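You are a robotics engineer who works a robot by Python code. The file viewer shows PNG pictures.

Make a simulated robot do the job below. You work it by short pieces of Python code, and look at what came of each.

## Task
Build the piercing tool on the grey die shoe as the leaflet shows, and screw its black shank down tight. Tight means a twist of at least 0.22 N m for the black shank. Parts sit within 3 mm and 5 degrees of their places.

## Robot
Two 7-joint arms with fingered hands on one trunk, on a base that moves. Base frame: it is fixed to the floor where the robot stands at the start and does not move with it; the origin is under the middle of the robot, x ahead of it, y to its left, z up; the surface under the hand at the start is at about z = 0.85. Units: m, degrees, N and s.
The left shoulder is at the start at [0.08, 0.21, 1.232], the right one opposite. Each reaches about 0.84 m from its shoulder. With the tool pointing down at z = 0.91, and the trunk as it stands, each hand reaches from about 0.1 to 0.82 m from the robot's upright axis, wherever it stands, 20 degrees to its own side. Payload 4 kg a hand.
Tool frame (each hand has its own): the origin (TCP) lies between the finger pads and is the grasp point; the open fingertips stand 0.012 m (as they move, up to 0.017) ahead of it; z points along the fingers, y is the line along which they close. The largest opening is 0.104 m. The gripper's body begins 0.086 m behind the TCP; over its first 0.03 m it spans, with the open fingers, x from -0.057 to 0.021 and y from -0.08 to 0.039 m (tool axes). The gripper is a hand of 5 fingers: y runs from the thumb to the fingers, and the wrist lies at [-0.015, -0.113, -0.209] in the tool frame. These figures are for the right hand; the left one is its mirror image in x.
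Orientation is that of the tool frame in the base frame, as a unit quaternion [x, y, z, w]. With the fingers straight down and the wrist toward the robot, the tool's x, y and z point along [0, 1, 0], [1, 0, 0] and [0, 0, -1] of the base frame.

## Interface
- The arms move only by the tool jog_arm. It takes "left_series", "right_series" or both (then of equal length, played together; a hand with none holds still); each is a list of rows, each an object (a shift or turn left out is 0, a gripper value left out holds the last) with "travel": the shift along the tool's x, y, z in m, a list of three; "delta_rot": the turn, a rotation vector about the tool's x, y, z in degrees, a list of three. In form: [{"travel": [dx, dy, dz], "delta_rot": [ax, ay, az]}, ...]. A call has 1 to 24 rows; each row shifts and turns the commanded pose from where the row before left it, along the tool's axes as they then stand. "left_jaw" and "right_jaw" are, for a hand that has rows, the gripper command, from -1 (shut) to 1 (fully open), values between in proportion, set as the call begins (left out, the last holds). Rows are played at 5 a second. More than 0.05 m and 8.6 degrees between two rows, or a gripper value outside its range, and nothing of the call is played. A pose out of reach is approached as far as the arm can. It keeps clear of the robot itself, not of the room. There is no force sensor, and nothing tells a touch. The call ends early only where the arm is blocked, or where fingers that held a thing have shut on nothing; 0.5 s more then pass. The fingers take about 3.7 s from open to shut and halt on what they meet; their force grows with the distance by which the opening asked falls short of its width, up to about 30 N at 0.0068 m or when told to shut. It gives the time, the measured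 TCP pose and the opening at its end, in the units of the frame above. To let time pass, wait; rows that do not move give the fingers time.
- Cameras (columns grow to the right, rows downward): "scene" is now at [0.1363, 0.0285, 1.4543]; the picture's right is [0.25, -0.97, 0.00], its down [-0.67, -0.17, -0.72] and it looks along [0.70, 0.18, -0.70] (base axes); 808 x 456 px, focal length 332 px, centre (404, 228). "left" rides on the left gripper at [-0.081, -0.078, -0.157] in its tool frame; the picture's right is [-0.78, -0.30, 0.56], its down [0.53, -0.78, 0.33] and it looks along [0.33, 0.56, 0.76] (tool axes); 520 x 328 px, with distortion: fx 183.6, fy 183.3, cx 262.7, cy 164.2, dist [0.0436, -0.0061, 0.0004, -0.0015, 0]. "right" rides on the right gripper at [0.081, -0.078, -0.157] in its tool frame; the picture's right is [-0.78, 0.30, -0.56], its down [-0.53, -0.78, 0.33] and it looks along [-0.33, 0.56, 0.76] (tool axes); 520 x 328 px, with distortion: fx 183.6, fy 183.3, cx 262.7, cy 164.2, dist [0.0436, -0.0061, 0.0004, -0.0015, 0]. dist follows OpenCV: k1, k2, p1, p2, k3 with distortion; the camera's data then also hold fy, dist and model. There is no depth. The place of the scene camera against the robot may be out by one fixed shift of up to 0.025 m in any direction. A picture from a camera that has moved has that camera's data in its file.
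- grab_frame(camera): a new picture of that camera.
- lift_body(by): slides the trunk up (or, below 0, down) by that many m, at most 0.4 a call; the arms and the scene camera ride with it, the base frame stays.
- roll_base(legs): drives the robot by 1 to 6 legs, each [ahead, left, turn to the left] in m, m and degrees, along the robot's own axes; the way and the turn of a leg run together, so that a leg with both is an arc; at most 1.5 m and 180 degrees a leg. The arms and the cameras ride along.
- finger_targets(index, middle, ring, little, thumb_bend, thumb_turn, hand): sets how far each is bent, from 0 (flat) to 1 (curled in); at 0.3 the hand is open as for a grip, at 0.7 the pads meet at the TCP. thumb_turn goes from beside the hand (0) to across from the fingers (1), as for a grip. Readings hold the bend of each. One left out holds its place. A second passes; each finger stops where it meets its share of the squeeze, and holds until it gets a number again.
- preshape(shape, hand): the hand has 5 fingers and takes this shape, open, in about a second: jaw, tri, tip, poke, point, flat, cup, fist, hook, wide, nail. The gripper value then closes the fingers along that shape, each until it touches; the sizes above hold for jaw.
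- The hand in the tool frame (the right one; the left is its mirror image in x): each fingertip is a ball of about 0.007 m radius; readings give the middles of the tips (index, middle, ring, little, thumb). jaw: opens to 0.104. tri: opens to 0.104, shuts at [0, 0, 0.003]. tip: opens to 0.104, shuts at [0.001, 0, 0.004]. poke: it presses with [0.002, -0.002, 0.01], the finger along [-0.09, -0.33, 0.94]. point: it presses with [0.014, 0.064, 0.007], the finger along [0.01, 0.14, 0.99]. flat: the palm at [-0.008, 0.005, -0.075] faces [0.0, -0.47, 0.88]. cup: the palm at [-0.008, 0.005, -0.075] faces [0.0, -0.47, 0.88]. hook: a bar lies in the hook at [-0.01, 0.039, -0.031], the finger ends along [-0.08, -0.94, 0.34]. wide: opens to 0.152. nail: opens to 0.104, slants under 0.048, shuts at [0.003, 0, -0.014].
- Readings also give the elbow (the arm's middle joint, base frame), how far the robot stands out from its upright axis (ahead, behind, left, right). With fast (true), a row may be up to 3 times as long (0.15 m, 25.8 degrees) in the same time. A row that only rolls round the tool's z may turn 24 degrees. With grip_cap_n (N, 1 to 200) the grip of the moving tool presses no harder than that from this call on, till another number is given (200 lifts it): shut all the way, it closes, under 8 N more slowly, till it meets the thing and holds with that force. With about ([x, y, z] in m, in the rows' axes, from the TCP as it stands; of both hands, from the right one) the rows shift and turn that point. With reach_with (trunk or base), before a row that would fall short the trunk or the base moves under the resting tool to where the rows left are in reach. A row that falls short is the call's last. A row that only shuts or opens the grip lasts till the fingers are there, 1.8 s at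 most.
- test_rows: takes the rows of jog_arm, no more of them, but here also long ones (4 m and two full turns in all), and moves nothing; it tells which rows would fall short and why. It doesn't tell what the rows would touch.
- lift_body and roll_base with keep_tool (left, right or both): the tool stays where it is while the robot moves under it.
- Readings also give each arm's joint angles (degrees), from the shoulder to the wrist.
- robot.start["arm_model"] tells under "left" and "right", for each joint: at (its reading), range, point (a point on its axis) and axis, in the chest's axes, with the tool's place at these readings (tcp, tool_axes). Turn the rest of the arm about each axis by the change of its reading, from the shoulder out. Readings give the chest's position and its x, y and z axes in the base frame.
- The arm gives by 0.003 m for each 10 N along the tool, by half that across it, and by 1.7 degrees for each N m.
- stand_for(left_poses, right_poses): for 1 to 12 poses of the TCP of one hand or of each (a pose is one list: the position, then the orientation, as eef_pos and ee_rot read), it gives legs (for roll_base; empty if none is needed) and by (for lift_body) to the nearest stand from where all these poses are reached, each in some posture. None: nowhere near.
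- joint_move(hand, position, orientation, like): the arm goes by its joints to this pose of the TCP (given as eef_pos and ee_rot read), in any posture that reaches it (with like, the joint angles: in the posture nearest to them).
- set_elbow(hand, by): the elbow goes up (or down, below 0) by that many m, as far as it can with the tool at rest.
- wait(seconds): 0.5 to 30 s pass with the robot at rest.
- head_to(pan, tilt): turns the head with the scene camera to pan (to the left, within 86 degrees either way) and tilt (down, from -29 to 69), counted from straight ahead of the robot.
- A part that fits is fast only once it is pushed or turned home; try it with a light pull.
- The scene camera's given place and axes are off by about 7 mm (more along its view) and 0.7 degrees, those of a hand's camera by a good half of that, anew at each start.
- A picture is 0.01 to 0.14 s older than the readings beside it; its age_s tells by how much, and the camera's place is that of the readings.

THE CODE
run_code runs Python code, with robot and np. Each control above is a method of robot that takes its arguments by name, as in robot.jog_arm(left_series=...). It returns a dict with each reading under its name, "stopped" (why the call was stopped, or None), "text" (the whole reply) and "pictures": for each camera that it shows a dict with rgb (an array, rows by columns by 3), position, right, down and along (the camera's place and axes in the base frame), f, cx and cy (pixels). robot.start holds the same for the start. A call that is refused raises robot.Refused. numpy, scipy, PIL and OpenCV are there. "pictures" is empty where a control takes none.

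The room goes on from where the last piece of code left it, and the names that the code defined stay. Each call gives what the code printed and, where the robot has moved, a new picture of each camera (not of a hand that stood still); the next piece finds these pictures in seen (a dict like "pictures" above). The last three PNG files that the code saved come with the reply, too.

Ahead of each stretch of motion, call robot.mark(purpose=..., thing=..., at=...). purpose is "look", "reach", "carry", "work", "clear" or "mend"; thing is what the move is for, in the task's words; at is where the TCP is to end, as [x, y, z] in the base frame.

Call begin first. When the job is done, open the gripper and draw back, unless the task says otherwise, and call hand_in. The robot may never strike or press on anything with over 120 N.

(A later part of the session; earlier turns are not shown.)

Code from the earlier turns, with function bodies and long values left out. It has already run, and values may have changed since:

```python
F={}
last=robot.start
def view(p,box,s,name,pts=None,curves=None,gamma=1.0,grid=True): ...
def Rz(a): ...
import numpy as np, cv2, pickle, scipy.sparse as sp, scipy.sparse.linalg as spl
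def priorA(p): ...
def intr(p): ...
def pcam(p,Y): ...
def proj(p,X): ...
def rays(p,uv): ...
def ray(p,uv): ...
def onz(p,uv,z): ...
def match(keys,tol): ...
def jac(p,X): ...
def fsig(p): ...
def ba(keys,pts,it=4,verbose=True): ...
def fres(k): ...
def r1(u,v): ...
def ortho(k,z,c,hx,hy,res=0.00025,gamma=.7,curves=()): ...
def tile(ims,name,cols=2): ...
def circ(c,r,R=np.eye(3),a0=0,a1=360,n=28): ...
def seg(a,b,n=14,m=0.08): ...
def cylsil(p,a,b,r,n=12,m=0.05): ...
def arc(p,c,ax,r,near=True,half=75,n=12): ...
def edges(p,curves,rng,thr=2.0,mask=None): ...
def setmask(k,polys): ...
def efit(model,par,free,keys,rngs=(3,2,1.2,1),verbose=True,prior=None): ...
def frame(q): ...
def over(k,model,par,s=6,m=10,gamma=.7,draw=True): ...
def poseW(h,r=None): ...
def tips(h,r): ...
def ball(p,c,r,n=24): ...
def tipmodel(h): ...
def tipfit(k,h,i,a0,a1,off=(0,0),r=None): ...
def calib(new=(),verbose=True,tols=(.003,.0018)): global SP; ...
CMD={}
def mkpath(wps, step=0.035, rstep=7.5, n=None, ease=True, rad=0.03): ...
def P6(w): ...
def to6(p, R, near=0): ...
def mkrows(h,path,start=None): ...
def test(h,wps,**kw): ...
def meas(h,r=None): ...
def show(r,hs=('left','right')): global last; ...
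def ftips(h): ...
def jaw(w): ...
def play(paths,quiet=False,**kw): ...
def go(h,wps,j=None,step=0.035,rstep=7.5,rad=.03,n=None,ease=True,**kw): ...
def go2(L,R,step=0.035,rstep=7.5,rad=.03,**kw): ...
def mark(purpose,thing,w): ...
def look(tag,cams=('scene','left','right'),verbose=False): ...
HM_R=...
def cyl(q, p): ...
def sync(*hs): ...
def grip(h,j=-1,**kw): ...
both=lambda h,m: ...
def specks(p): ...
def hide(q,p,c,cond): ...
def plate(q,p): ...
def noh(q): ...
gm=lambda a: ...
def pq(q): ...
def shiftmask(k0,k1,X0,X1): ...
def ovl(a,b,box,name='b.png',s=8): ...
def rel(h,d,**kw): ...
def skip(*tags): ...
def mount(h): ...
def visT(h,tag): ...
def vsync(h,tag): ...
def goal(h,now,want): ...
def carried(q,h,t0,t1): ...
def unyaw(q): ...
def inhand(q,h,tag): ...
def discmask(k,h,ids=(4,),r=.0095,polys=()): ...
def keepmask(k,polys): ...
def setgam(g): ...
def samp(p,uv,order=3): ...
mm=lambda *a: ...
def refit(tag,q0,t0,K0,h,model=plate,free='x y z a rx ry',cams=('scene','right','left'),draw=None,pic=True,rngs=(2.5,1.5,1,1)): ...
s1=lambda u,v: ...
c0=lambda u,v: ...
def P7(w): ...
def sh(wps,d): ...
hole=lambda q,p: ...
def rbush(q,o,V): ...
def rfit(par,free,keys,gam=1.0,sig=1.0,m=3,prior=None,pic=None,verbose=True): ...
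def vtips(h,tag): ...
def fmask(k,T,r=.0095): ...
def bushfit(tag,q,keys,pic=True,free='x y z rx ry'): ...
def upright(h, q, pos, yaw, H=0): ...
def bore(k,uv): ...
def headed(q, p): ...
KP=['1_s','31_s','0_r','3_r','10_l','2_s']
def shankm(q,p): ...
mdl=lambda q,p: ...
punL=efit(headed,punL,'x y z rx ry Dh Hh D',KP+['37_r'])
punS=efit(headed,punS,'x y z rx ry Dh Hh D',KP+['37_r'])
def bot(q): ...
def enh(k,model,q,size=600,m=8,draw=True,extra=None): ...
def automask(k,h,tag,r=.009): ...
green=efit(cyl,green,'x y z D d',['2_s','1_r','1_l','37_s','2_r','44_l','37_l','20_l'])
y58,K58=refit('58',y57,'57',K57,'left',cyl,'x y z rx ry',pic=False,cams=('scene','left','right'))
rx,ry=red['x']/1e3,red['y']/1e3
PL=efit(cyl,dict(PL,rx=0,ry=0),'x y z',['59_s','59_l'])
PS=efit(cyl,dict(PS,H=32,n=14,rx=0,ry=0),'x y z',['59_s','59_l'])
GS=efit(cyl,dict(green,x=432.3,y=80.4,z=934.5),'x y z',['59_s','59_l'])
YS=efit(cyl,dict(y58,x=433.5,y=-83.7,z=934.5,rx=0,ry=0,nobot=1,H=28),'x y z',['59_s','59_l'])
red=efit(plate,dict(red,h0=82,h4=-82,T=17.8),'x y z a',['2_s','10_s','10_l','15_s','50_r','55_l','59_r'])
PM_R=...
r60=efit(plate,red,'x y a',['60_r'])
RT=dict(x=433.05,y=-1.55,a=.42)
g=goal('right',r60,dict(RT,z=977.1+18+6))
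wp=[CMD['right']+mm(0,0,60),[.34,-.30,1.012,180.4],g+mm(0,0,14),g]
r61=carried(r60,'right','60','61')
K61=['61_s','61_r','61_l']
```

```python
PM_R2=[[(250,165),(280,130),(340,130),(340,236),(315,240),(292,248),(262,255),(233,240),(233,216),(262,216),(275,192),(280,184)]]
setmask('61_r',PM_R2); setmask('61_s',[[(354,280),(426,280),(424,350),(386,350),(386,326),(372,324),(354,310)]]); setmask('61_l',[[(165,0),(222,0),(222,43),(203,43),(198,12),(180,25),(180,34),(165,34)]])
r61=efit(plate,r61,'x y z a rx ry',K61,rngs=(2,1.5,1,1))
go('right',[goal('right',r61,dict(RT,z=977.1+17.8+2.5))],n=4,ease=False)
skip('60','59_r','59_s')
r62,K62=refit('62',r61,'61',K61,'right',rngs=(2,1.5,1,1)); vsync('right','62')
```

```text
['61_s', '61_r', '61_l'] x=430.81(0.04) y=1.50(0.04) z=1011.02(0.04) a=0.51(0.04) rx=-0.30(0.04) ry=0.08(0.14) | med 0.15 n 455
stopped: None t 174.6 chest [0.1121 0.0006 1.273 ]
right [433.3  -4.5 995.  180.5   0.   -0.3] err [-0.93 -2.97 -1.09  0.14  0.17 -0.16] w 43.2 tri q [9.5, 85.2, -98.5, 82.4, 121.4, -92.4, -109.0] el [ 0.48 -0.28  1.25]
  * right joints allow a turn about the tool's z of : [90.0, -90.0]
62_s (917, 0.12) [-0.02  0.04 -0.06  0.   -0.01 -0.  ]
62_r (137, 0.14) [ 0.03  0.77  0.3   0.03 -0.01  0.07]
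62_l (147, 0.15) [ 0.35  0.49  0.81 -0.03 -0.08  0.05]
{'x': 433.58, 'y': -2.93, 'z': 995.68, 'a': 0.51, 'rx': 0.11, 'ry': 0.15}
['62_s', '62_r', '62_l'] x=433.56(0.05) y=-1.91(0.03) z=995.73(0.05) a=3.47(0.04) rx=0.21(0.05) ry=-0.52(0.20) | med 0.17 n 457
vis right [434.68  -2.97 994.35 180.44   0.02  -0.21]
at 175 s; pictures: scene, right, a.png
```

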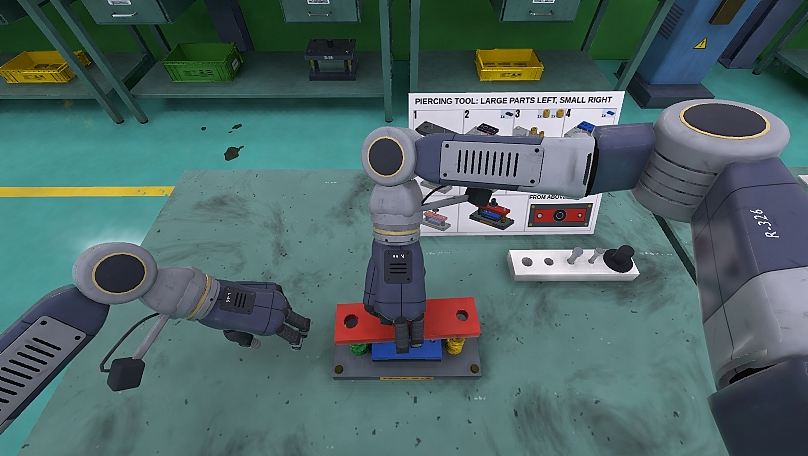

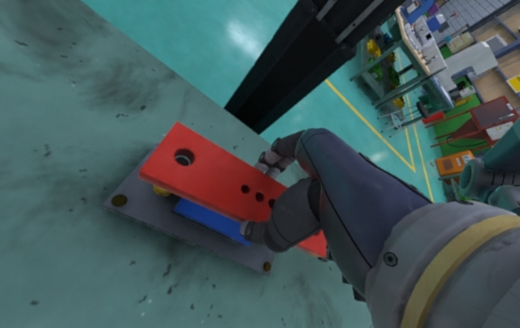

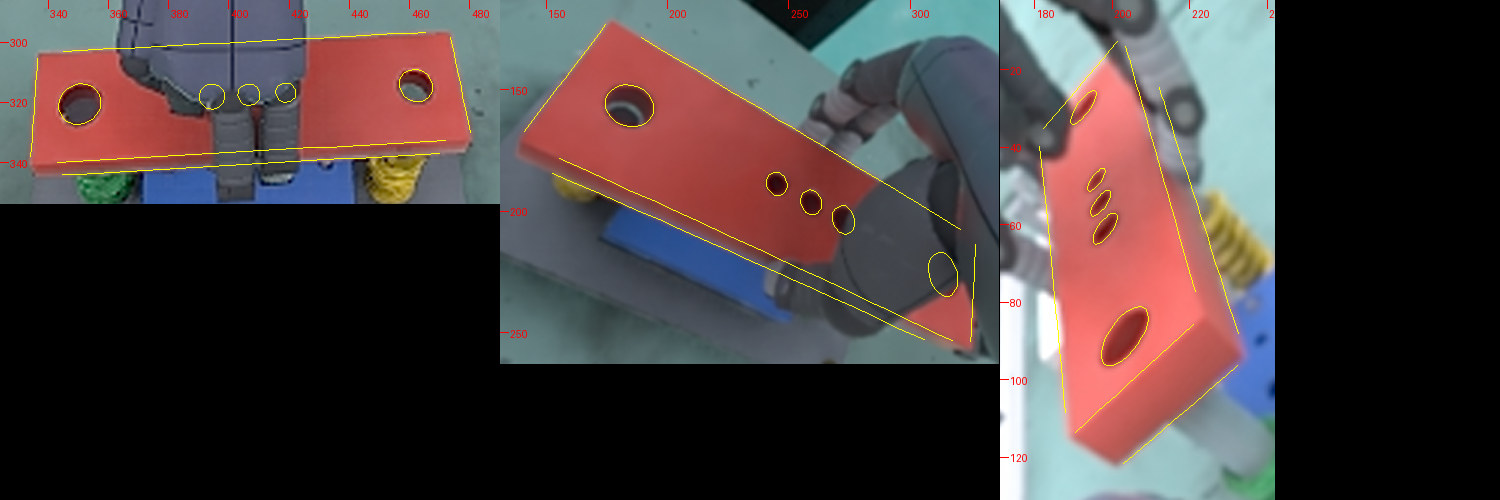

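```python
ftips('right')
go('right',[goal('right',r62,dict(RT,z=996.3))],n=3,ease=False)
skip('61')
r63,K63=refit('63',r62,'62',K62,'right',rngs=(2.5,1.5,1,1)); vsync('right','63'); ftips('right')
```

```text
tips [[9.0, 31.5, 4.4], [-8.0, 33.0, 3.8], [-24.8, -3.8, -65.9], [-37.2, -6.4, -70.8], [-3.1, -31.6, 3.4]] [0.5, 0.5, 1.0, 1.0, 0.58, 1.0]
stopped: None t 175.6 chest [0.112  0.0005 1.273 ]
right [434.7  -3.5 996.4 177.4   0.3  -0.1] err [ 0.63 -0.82  1.49  0.05 -0.2  -0.08] w 42.9 tri q [10.4, 85.1, -98.2, 82.9, 121.8, -91.5, -106.7] el [ 0.48 -0.29  1.25]
  * right joints allow a turn about the tool's z of : [90.0, -90.0]
63_s (920, 0.11) [ 0.09 -0.01 -0.01  0.   -0.    0.  ]
63_r (133, 0.15) [-0.33  0.51 -0.31  0.09 -0.   -0.08]
63_l (155, 0.15) [ 0.37  0.47  0.85 -0.02 -0.08  0.04]
{'x': 433.49, 'y': -1.76, 'z': 997.42, 'a': 0.5, 'rx': 0.02, 'ry': -0.36}
['63_s', '63_r', '63_l'] x=433.35(0.04) y=-2.79(0.04) z=997.35(0.05) a=-1.58(0.04) rx=-0.62(0.04) ry=-0.36(0.15) | med 0.17 n 454
vis right [434.45  -2.99 996.05 177.47   0.17  -0.01]
tips [[9.3, 32.5, 4.5], [-8.0, 33.0, 3.8], [-24.8, -3.8, -65.9], [-37.2, -6.4, -70.8], [-0.5, -32.3, 3.0]] [0.5, 0.5, 1.0, 1.0, 0.55, 1.0]
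at 176 s; pictures: scene, a.png
```

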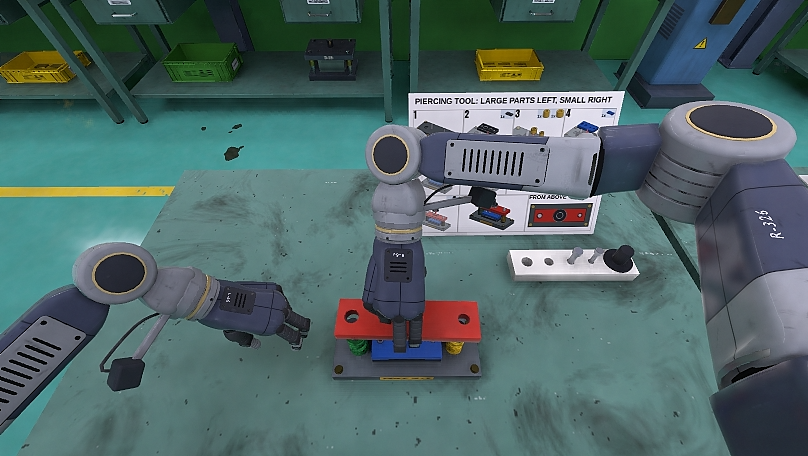

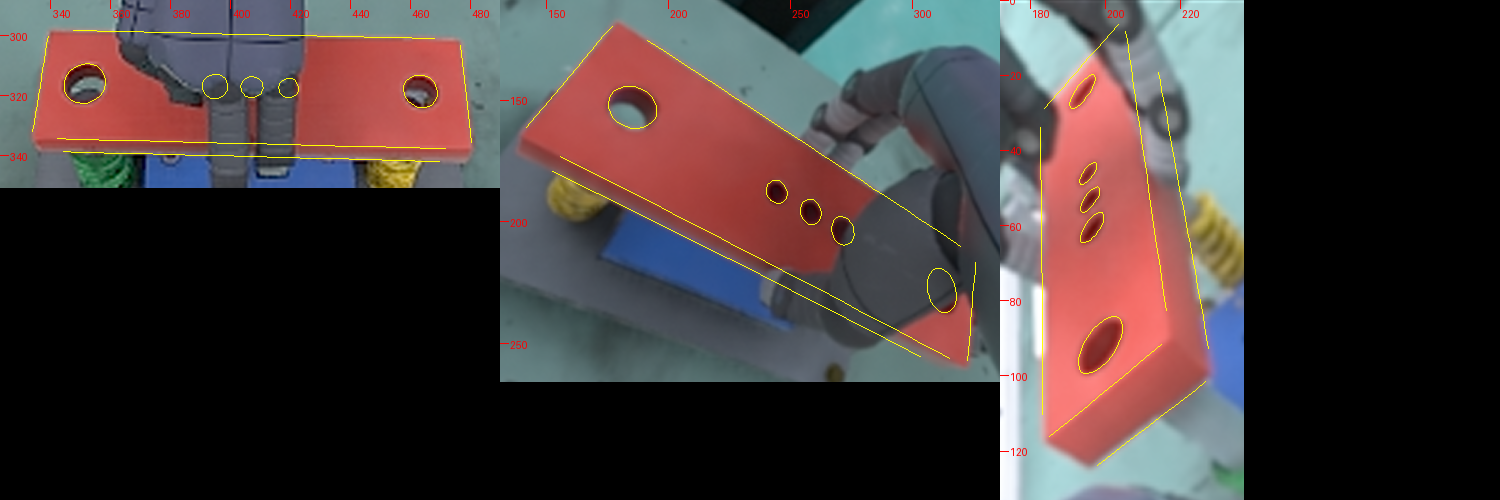

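```python
go('right',[goal('right',r63,dict(RT,a=.25,z=996.6))],n=6,ease=True)
skip('62')
r64,K64=refit('64',r63,'63',K63,'right',rngs=(2.5,1.5,1,1),pic=False); vsync('right','64'); ftips('right')
def holes(q):
    c,R=frame(q); b=c-R[:,2]*.0178; return np.round([(b+R[:,1]*s)*1e3-[P_['x'],P_['y'],P_['z']] for s,P_ in ((.082,PL),(-.082,PS))],2)
print(holes(r64))
```

```text
stopped: None t 176.9 chest [0.112  0.0005 1.273 ]
right [434.3  -3.3 993.9 179.1   0.8  -0.7] err [ 0.12 -1.61 -1.39 -0.21  0.24 -0.08] w 43.0 tri q [10.0, 84.4, -98.1, 82.2, 121.6, -92.2, -108.5] el [ 0.48 -0.28  1.25]
  * right joints allow a turn about the tool's z of : [90.0, -90.0]
64_s (895, 0.11) [ 0.01  0.06 -0.02 -0.   -0.    0.  ]
64_r (133, 0.13) [ 0.02 -0.1  -0.    0.06 -0.03  0.05]
64_l (152, 0.14) [ 0.35  0.52  0.82 -0.02 -0.08  0.05]
{'x': 432.93, 'y': -1.59, 'z': 994.87, 'a': 0.07, 'rx': 0.03, 'ry': 0.21}
['64_s', '64_r', '64_l'] x=432.94(0.04) y=-1.76(0.04) z=995.08(0.05) a=-0.24(0.04) rx=0.11(0.04) ry=0.15(0.14) | med 0.14 n 453
vis right [433.99  -1.62 993.59 179.13   0.76  -0.65]
tips [[9.3, 32.5, 4.5], [-8.0, 33.0, 3.8], [-24.8, -3.8, -65.9], [-37.2, -6.4, -70.8], [0.5, -32.4, 3.4]] [0.5, 0.5, 1.0, 1.0, 0.55, 1.0]
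[[ 0.8  -0.18  0.25]
 [-1.11 -0.22  8.16]]
at 177 s; pictures: scene
```

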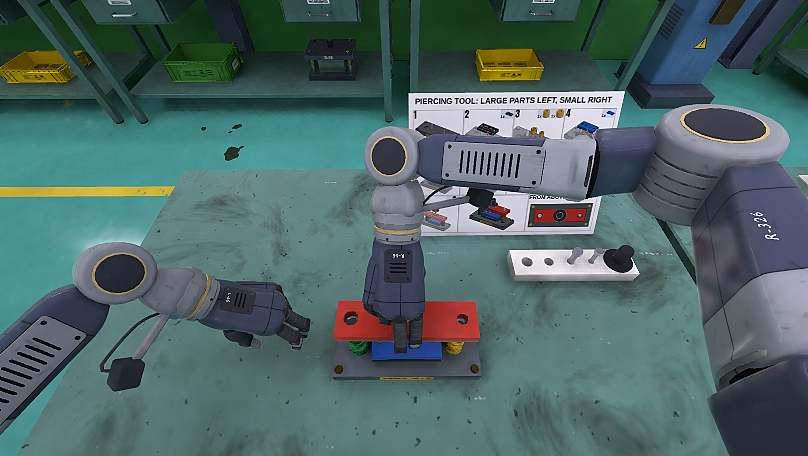

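```python
c=CMD['right']
play({'right':np.array([c+mm(.1*s,.2*s,z,.55*s) for s,z in ((.3,-.3),(.7,-1),(1,-2),(1,-3.3),(1,-4.6),(1,-5.6),(1,-6.2))])})
skip('63')
r65,K65=refit('65',r64,'64',K64,'right',rngs=(2.5,1.5,1,1),pic=False); vsync('right','65'); print(holes(r65))
```

```text
stopped: None t 178.4 chest [0.1118 0.0006 1.2733]
right [434.1  -2.1 987.6 179.7   0.8  -0.6] err [ 0.   -0.65  0.21 -0.01  0.05  0.1 ] w 42.3 tri q [9.5, 84.1, -98.9, 81.7, 121.4, -91.8, -109.4] el [ 0.48 -0.28  1.24]
  * right joints allow a turn about the tool's z of : [90.0, -90.0]
65_s (914, 0.12) [ 0.1  -0.03 -0.05  0.   -0.    0.  ]
65_r (135, 0.13) [-0.95 -0.57  0.75  0.01  0.03 -0.03]
65_l (154, 0.14) [ 0.39  0.56  0.87 -0.02 -0.07  0.05]
{'x': 432.62, 'y': -1.36, 'z': 989.71, 'a': 0.29, 'rx': 0.12, 'ry': 0.27}
['65_s', '65_r', '65_l'] x=432.73(0.04) y=-1.94(0.04) z=989.53(0.05) a=-0.94(0.04) rx=1.89(0.04) ry=0.36(0.14) | med 0.15 n 458
vis right [433.76  -1.01 988.13 179.65   0.88  -0.67]
[[ 1.54  0.14 -2.74]
 [-2.38  0.21  0.06]]
at 178 s; pictures: scene, right
```

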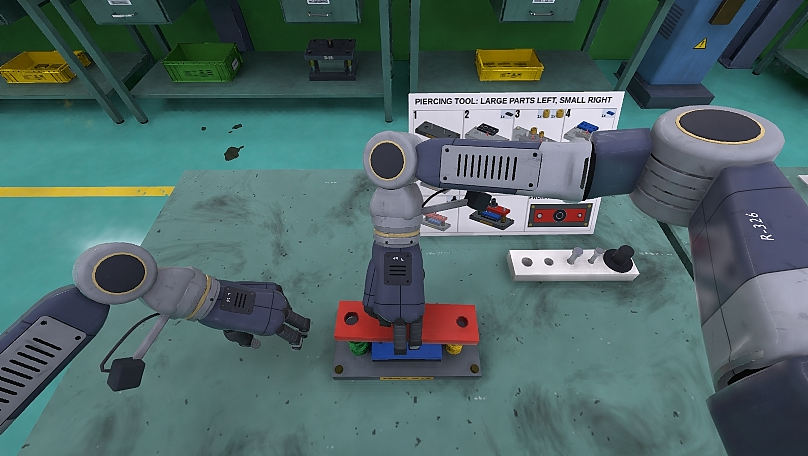

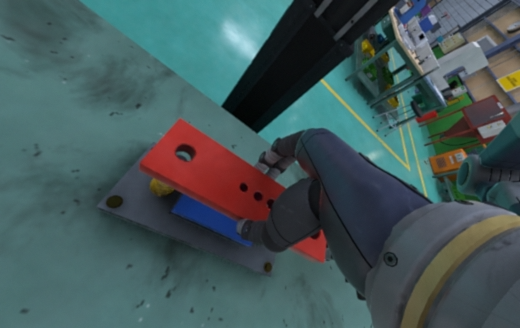

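```python
rel('right',[.4,-.1,.3,1.4],n=5,ease=True)
skip('64')
r66,K66=refit('66',r65,'65',K65,'right',rngs=(2.5,1.5,1,1),pic=True); vsync('right','66'); print(holes(r66))
```

```text
stopped: None t 179.8 chest [0.1121 0.0007 1.2733]
right [434.7  -1.6 988.3 181.2   0.4  -0.6] err [ 0.55 -0.45 -0.13  0.17 -0.49  0.1 ] w 42.2 tri q [9.0, 84.2, -98.9, 81.5, 120.9, -92.4, -110.3] el [ 0.48 -0.28  1.25]
  * right joints allow a turn about the tool's z of : [90.0, -90.0]
66_s (884, 0.11) [ 0.11  0.09 -0.03  0.   -0.    0.  ]
66_r (131, 0.16) [-0.68  0.09  0.11 -0.    0.08 -0.01]
66_l (155, 0.15) [ 0.41  0.56  0.86 -0.02 -0.07  0.05]
{'x': 433.73, 'y': -2.19, 'z': 989.09, 'a': 0.56, 'rx': 1.78, 'ry': -0.05}
['66_s', '66_r', '66_l'] x=433.72(0.04) y=-1.18(0.04) z=989.07(0.05) a=1.73(0.04) rx=-0.18(0.04) ry=-0.29(0.16) | med 0.15 n 454
vis right [434.9   -1.28 987.68 181.15   0.47  -0.56]
[[-1.11  0.28 -6.17]
 [ 2.63  0.31  2.57]]
at 180 s; pictures: scene, a.png
```

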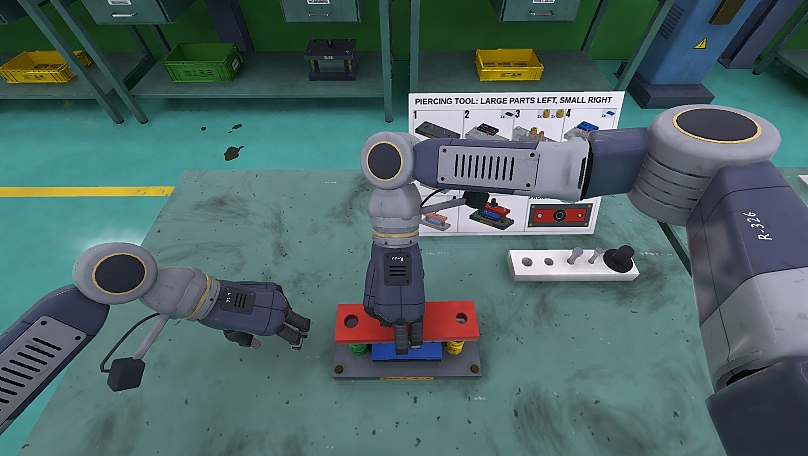

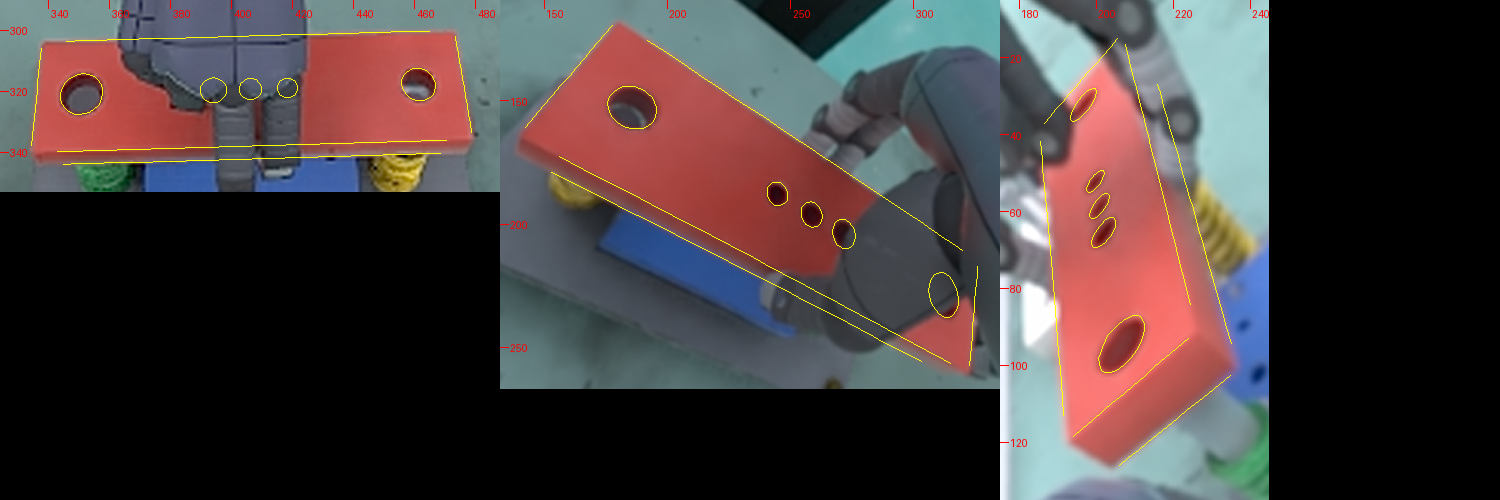

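```python
rel('right',[-.8,-.2,-1.2,-.55],n=4,ease=True)
skip('65')
r67,K67=refit('67',r66,'66',K66,'right',rngs=(2.5,1.5,1,1),pic=False); vsync('right','67'); print(holes(r67))
```

```text
stopped: None t 180.7 chest [0.1121 0.0006 1.2733]
right [434.3  -2.4 986.  180.5   0.5  -0.6] err [ 0.2  -0.88 -0.48 -0.11  0.08 -0.03] w 42.2 tri q [9.2, 83.9, -98.9, 81.7, 120.8, -92.2, -109.9] el [ 0.48 -0.28  1.24]
  * right joints allow a turn about the tool's z of : [90.0, -90.0]
67_s (890, 0.11) [ 0.16  0.03 -0.04  0.    0.    0.  ]
67_r (131, 0.15) [-0.29  0.18 -0.56 -0.01  0.02  0.04]
67_l (152, 0.14) [ 0.4   0.58  0.82 -0.03 -0.07  0.05]
{'x': 432.85, 'y': -1.32, 'z': 987.89, 'a': 1.16, 'rx': -0.28, 'ry': -0.24}
['67_s', '67_r', '67_l'] x=432.99(0.05) y=-1.36(0.04) z=987.93(0.05) a=1.17(0.04) rx=0.01(0.05) ry=-0.14(0.16) | med 0.16 n 452
vis right [433.95  -1.58 986.63 180.58   0.51  -0.47]
[[-1.09  0.17 -7.05]
 [ 1.05  0.16  1.15]]
at 181 s; pictures: scene
```

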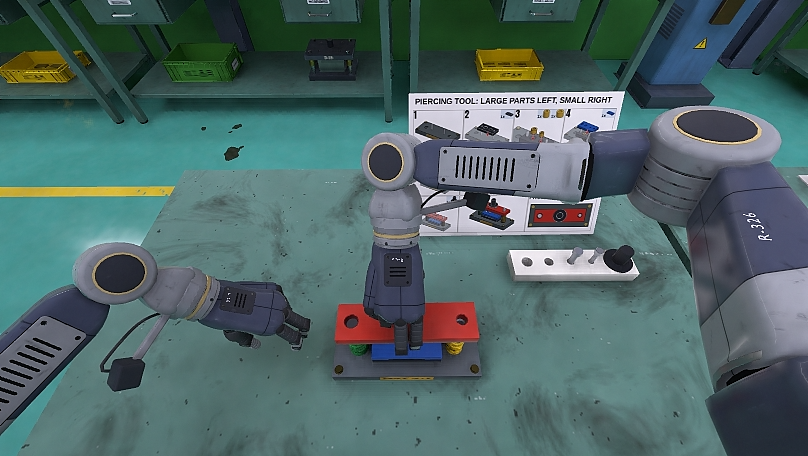

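```python
c=CMD['right']
play({'right':np.array([c+mm(-.15*s,0,z,-.35*s) for s,z in ((.5,-.4),(1,-1.3),(1,-2.8),(1,-4.5),(1,-6.5),(1,-8.5),(1,-10))])})
skip('66')
r68,K68=refit('68',r67,'67',K67,'right',rngs=(2.5,1.5,1,1),pic=False); vsync('right','68'); print(holes(r68))
```

```text
stopped: None t 182.5 chest [ 0.1114 -0.0004  1.2741]
right [433.1  -2.4 977.  180.5   0.5  -0.6] err [-0.67 -0.77  0.37  0.27  0.04 -0.13] w 42.5 tri q [9.1, 82.7, -99.8, 81.2, 119.8, -91.2, -110.5] el [ 0.48 -0.28  1.24]
  * right joints allow a turn about the tool's z of : [90.0, -90.0]
68_s (869, 0.13) [ 0.05  0.11 -0.02 -0.   -0.   -0.  ]
68_r (136, 0.16) [0.28 0.18 0.56 0.03 0.01 0.07]
68_l (154, 0.15) [ 0.43  0.48  0.85 -0.03 -0.07  0.04]
{'x': 432.31, 'y': -1.33, 'z': 977.75, 'a': 1.17, 'rx': 0.09, 'ry': -0.1}
['68_s', '68_r', '68_l'] x=432.18(0.04) y=-1.71(0.04) z=977.78(0.05) a=0.46(0.04) rx=-0.47(0.05) ry=-0.15(0.16) | med 0.16 n 449
vis right [433.07  -1.59 976.43 180.58   0.56  -0.55]
[[ -0.88  -0.31 -17.88]
 [ -0.76  -0.34  -8.32]]
at 183 s; pictures: scene, right
```

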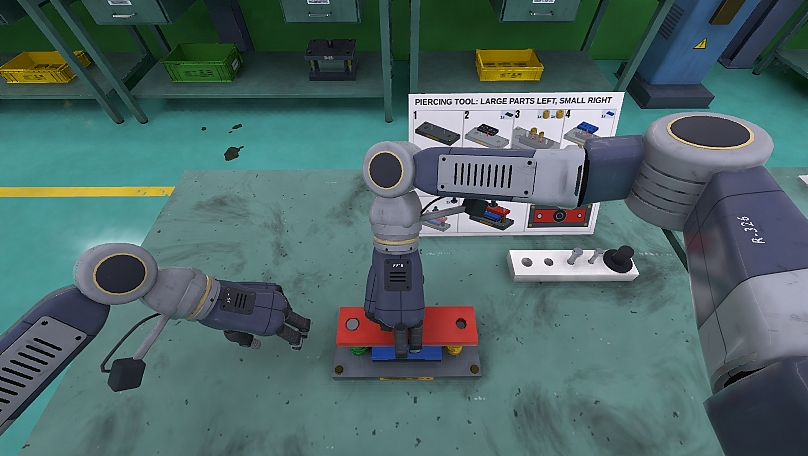

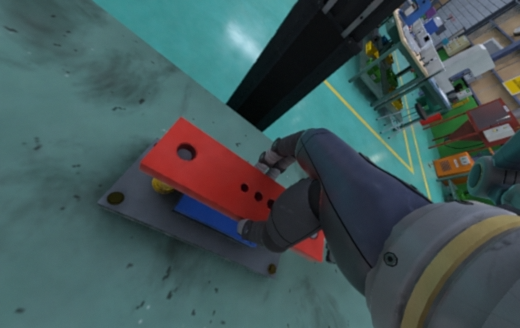

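```python
c=CMD['right']
play({'right':np.array([c+mm(.9*s,.1*s,z,0,0,-.2*s) for s,z in ((.5,-2),(1,-6),(1,-10.5),(1,-15),(1,-19.5),(1,-23),(1,-25.5),(1,-27.3))])})
skip('67')
r69,K69=refit('69',{k:v for k,v in r68.items() if k not in('d0','d4')},'68',K68,'right',rngs=(2.5,1.5,1,1),pic=True); print(holes(r69)); print(to6(*visT('right','69'),near=180),CMD['right'])
```

```text
stopped: None t 184.4 chest [ 0.1121 -0.0004  1.2735]
right [433.   -1.6 950.2 180.3   0.7  -0.6] err [-1.   -0.16  1.07 -0.24  0.15  0.12] w 42.5 tri q [8.5, 80.5, -102.3, 79.4, 118.4, -88.9, -112.5] el [ 0.48 -0.28  1.23]
  * right joints allow a turn about the tool's z of : [90.0, -90.0]
69_s (857, 0.12) [ 0.12  0.04 -0.    0.    0.   -0.  ]
69_r (118, 0.17) [ 0.17  0.32  0.03  0.07 -0.04 -0.  ]
69_l (159, 0.15) [ 0.38  0.56  0.83 -0.03 -0.08  0.04]
{'x': 432.53, 'y': -0.79, 'z': 951.85, 'a': 0.17, 'rx': -0.27, 'ry': -0.02}
['69_s', '69_r', '69_l'] x=432.55(0.05) y=-0.77(0.05) z=952.03(0.06) a=0.36(0.05) rx=-0.03(0.07) ry=-0.29(0.19) | med 0.15 n 334
[[ -0.33   0.76 -43.  ]
 [ -0.49   0.72 -34.69]]
[  0.4332  -0.0007   0.9505 180.2916   0.6925  -0.7379] [  0.434   -0.0015   0.9491 180.5758   0.5599  -0.7472]
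at 184 s; pictures: scene, right, a.png
```

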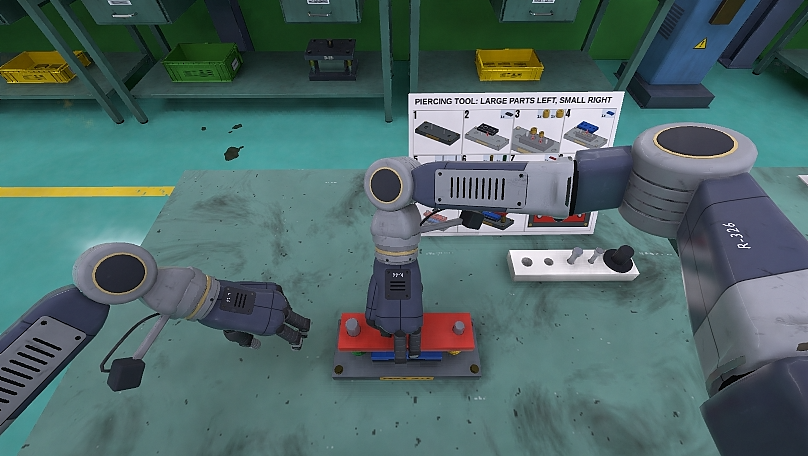

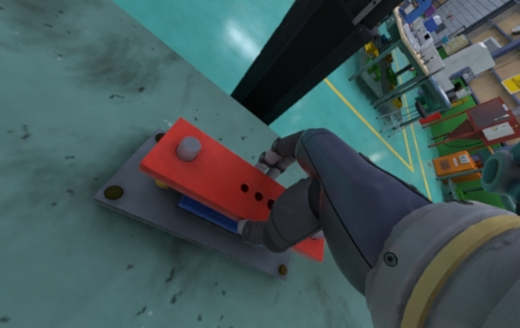

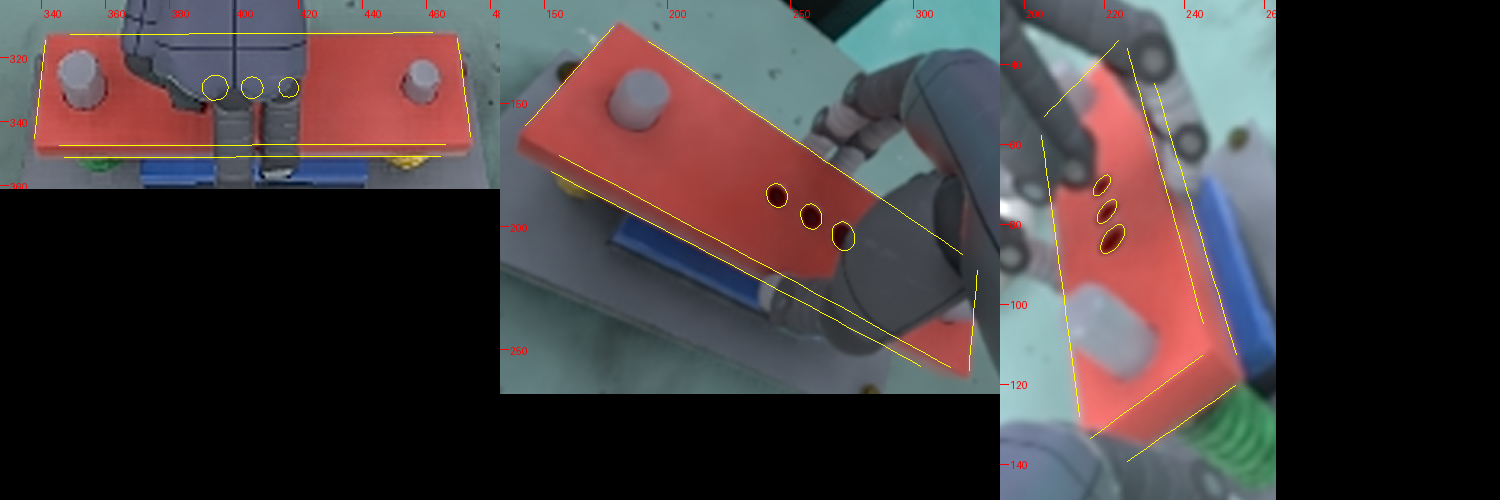

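```python
rel('right',[.35,-.55,1.6],n=3)
skip('68')
r70,K70=refit('70',r69,'69',K69,'right',rngs=(2,1.5,1,1),pic=False); print(holes(r70)); vsync('right','70')
punL=efit(headed,dict(punL,rx=0,ry=0),'x y z Dh Hh D',KP+['37_r','44_r','45_r']); punS=efit(headed,dict(punS,rx=0,ry=0),'x y z Dh Hh D',KP+['37_r','44_r','45_r'])
tile([enh(k,lambda q,p:headed(punL,p)+headed(punS,p),{},600) for k in ['44_r','45_r','59_s']],'a.png',3)
```

```text
stopped: None t 185.3 chest [ 0.1121 -0.0003  1.2734]
right [432.5  -1.9 950.6 180.3   0.7  -0.6] err [-1.87  0.16 -0.13 -0.24  0.15  0.12] w 42.8 tri q [8.7, 80.6, -102.2, 79.6, 118.5, -89.0, -112.5] el [ 0.48 -0.28  1.23]
  * right joints allow a turn about the tool's z of : [90.0, -90.0]
70_s (840, 0.11) [ 0.07  0.05 -0.07  0.   -0.   -0.  ]
70_r (118, 0.15) [ 0.24  0.74  1.21  0.1   0.01 -0.01]
70_l (151, 0.14) [ 0.34  0.46  0.78 -0.03 -0.08  0.05]
{'x': 432.89, 'y': -1.61, 'z': 952.97, 'a': 0.35, 'rx': -0.03, 'ry': -0.29}
['70_s', '70_r', '70_l'] x=432.82(0.05) y=-1.46(0.05) z=952.66(0.07) a=0.62(0.05) rx=-0.45(0.08) ry=-0.36(0.23) | med 0.15 n 334
[[ -0.4   -0.06 -42.97]
 [  0.16  -0.09 -33.46]]
vis right [433.46  -1.69 951.31 180.3    0.69  -0.73]
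['1_s', '31_s', '0_r', '3_r', '10_l', '2_s', '37_r', '44_r', '45_r'] x=605.02(0.12) y=-339.95(0.09) z=918.33(0.18) Dh=17.67(0.12) Hh=9.81(0.25) D=11.63(0.13) | med 0.14 n 639
['1_s', '31_s', '0_r', '3_r', '10_l', '2_s', '37_r', '44_r', '45_r'] x=606.35(0.13) y=-382.90(0.12) z=916.02(0.20) Dh=15.05(0.10) Hh=8.79(0.22) D=8.71(0.10) | med 0.13 n 646
at 185 s; pictures: scene, a.png
```

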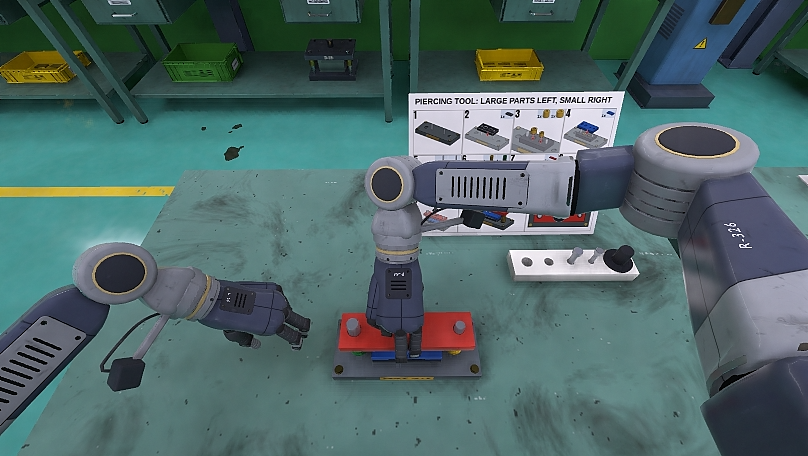

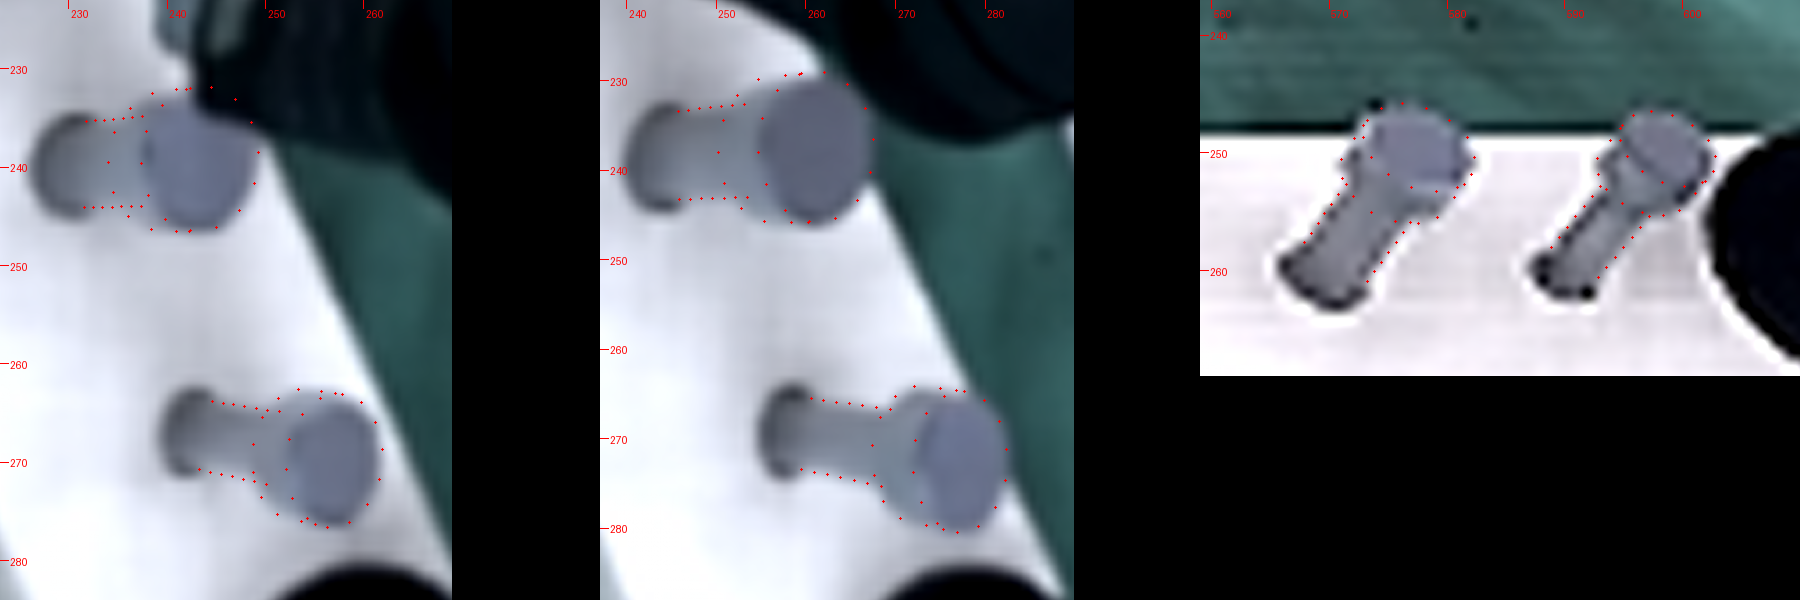

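```python
rel('right',[.1,0,-1.3],n=1,quiet=True)
mark('clear','red punch plate',CMD['right']+mm(0,0,50))
grip('right',jaw(.070)); sync('right')
gp=np.array([punL['x'],punL['y'],punL['z']-4.2+3.7])/1e3-Rz(38)@[.0005,0,0]
mark('reach','large punch',gp)
go('right',[CMD['right']+mm(0,0,55),[.52,-.17,1.005,109]],step=.04,rstep=8.3,rad=.02,quiet=True)
go('right',[[gp[0],gp[1],.985,38],[gp[0],gp[1],.945,38]],step=.04,rstep=8.3,j=jaw(.034))
skip('69','70')
look('71'); vsync('right','71')
RP=efit(plate,dict(r70,z=952,rx=0,ry=0),'x y z a rx ry',['71_s','71_l'])
setmask('71_r',[[(237,211),(270,211),(270,245),(240,236)]])
punL=efit(headed,punL,'x y z rx ry',['3_r','37_r','44_r','45_r','71_r','59_s'],prior=dict(rx=(0,1),ry=(0,1)))
tile([enh('71_r',headed,punL,600,15),over('71_s',plate,RP,900)],'a.png')
```

```text
stopped: None t 187.4 chest [ 0.1117 -0.0002  1.2735]
right [433.7  -2.7 949.4 180.3   0.6  -0.7] err [ 0.19 -1.01 -0.61  0.04 -0.08  0.04] w 70.7 tri q [8.8, 80.3, -102.2, 79.4, 118.2, -89.1, -112.7] el [ 0.48 -0.28  1.22]
  * right joints allow a turn about the tool's z of : [90.0, -90.0]
tips [[8.5, 42.1, 3.7], [-9.7, 42.3, 3.5], [-25.3, -5.5, -56.0], [-37.6, -8.4, -62.2], [0.2, -43.0, 2.5]] [0.43, 0.43, 0.96, 0.97, 0.43, 0.99]
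stopped: None t 193.3 chest [ 0.1118 -0.0017  1.2707]
right [ 603.1 -340.5  945.5   38.2   -0.2    0.3] err [-1.54 -0.2   0.5   0.2  -0.2   0.3 ] w 33.1 tri q [73.5, 88.1, -112.1, 86.1, 115.2, -36.5, -41.6] el [ 0.25 -0.5   1.27]
  * right joints allow a turn about the tool's z of : [10.0, -140.0]
71_s (874, 0.13) [ 0.32  0.02 -0.07  0.    0.02  0.  ]
71_l (152, 0.12) [-0.15 -1.57  0.47 -0.02  0.02  0.04]
71_r (132, 0.15) [ 0.28  0.02 -0.5   0.07 -0.1   0.01]
vis right [ 603.14 -340.37  945.26   38.2    -0.18    0.22]
['71_s', '71_l'] x=433.01(0.06) y=-1.71(0.08) z=952.17(0.09) a=0.66(0.06) rx=-0.13(0.06) ry=-0.83(0.21) | med 0.15 n 374
['3_r', '37_r', '44_r', '45_r', '71_r', '59_s'] x=604.97(0.13) y=-340.34(0.09) z=917.97(0.22) rx=0.39(0.35) ry=-0.44(0.47) | med 0.16 n 414
at 193 s; pictures: scene, right, a.png
```

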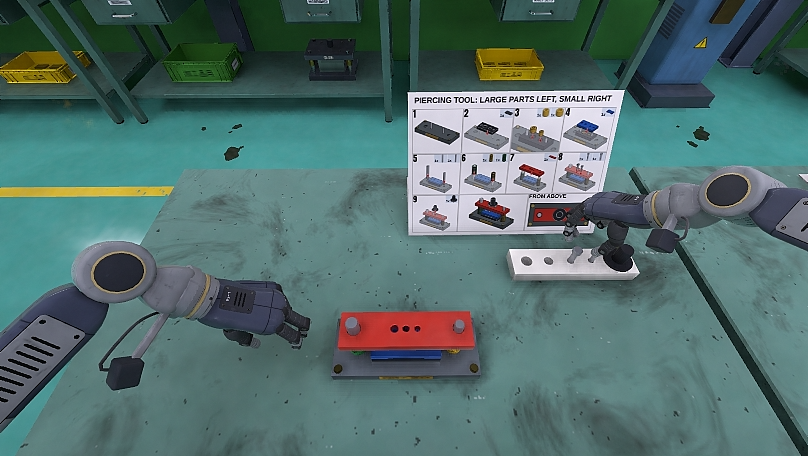

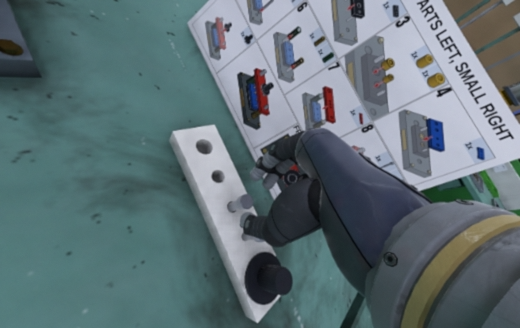

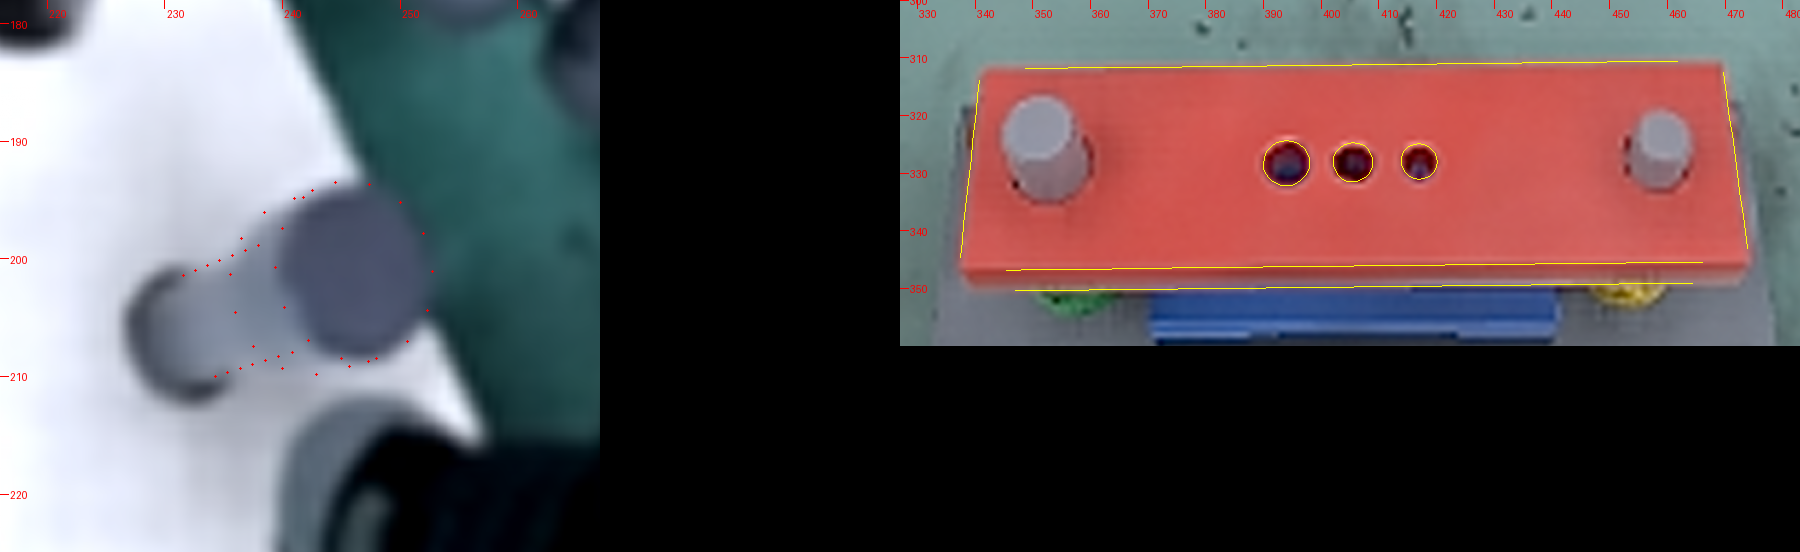

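```python
print([k for k in F][-12:])
view('71_r',(0,0,520,328),2.5,'a.png',gamma=.8,grid=False)
k=[k for k in F if k.endswith('_s')][-1];view(k,(200,60,808,400),2.2,'b.png',gamma=.8,grid=False)
k=[k for k in F if k.endswith('_l')][-1];view(k,(0,0,520,328),2.5,'c.png',gamma=.8,grid=False)
ftips('right');show(last)
```

```text
['68_s', '68_r', '68_l', '69_s', '69_r', '69_l', '70_s', '70_r', '70_l', '71_s', '71_l', '71_r']
tips [[8.7, 24.3, 4.3], [-9.2, 23.5, 3.6], [-25.3, -6.9, -55.0], [-36.3, -9.6, -61.4], [-0.2, -25.2, 2.6]] [0.56, 0.58, 0.95, 0.97, 0.57, 1.0]
stopped: None t 193.3 chest [ 0.1118 -0.0017  1.2707]
left [421.2 205.7 933.8 -84.8   0.3  -0.2] err [ 1.2   0.7  -1.2   0.18  0.31 -0.19] w 46.4 tri q [92.3, 56.5, -101.9, 114.7, 87.6, -76.1, -63.0] el [0.16 0.46 1.11]
right [ 603.1 -340.5  945.5   38.2   -0.2    0.3] err [-0.05 -0.08  0.24 -0.   -0.03  0.08] w 33.1 tri q [73.5, 88.1, -112.1, 86.1, 115.2, -36.5, -41.6] el [ 0.25 -0.5   1.27]
  * right joints allow a turn about the tool's z of : [10.0, -140.0]
at 193 s; pictures: a.png, b.png, c.png
```

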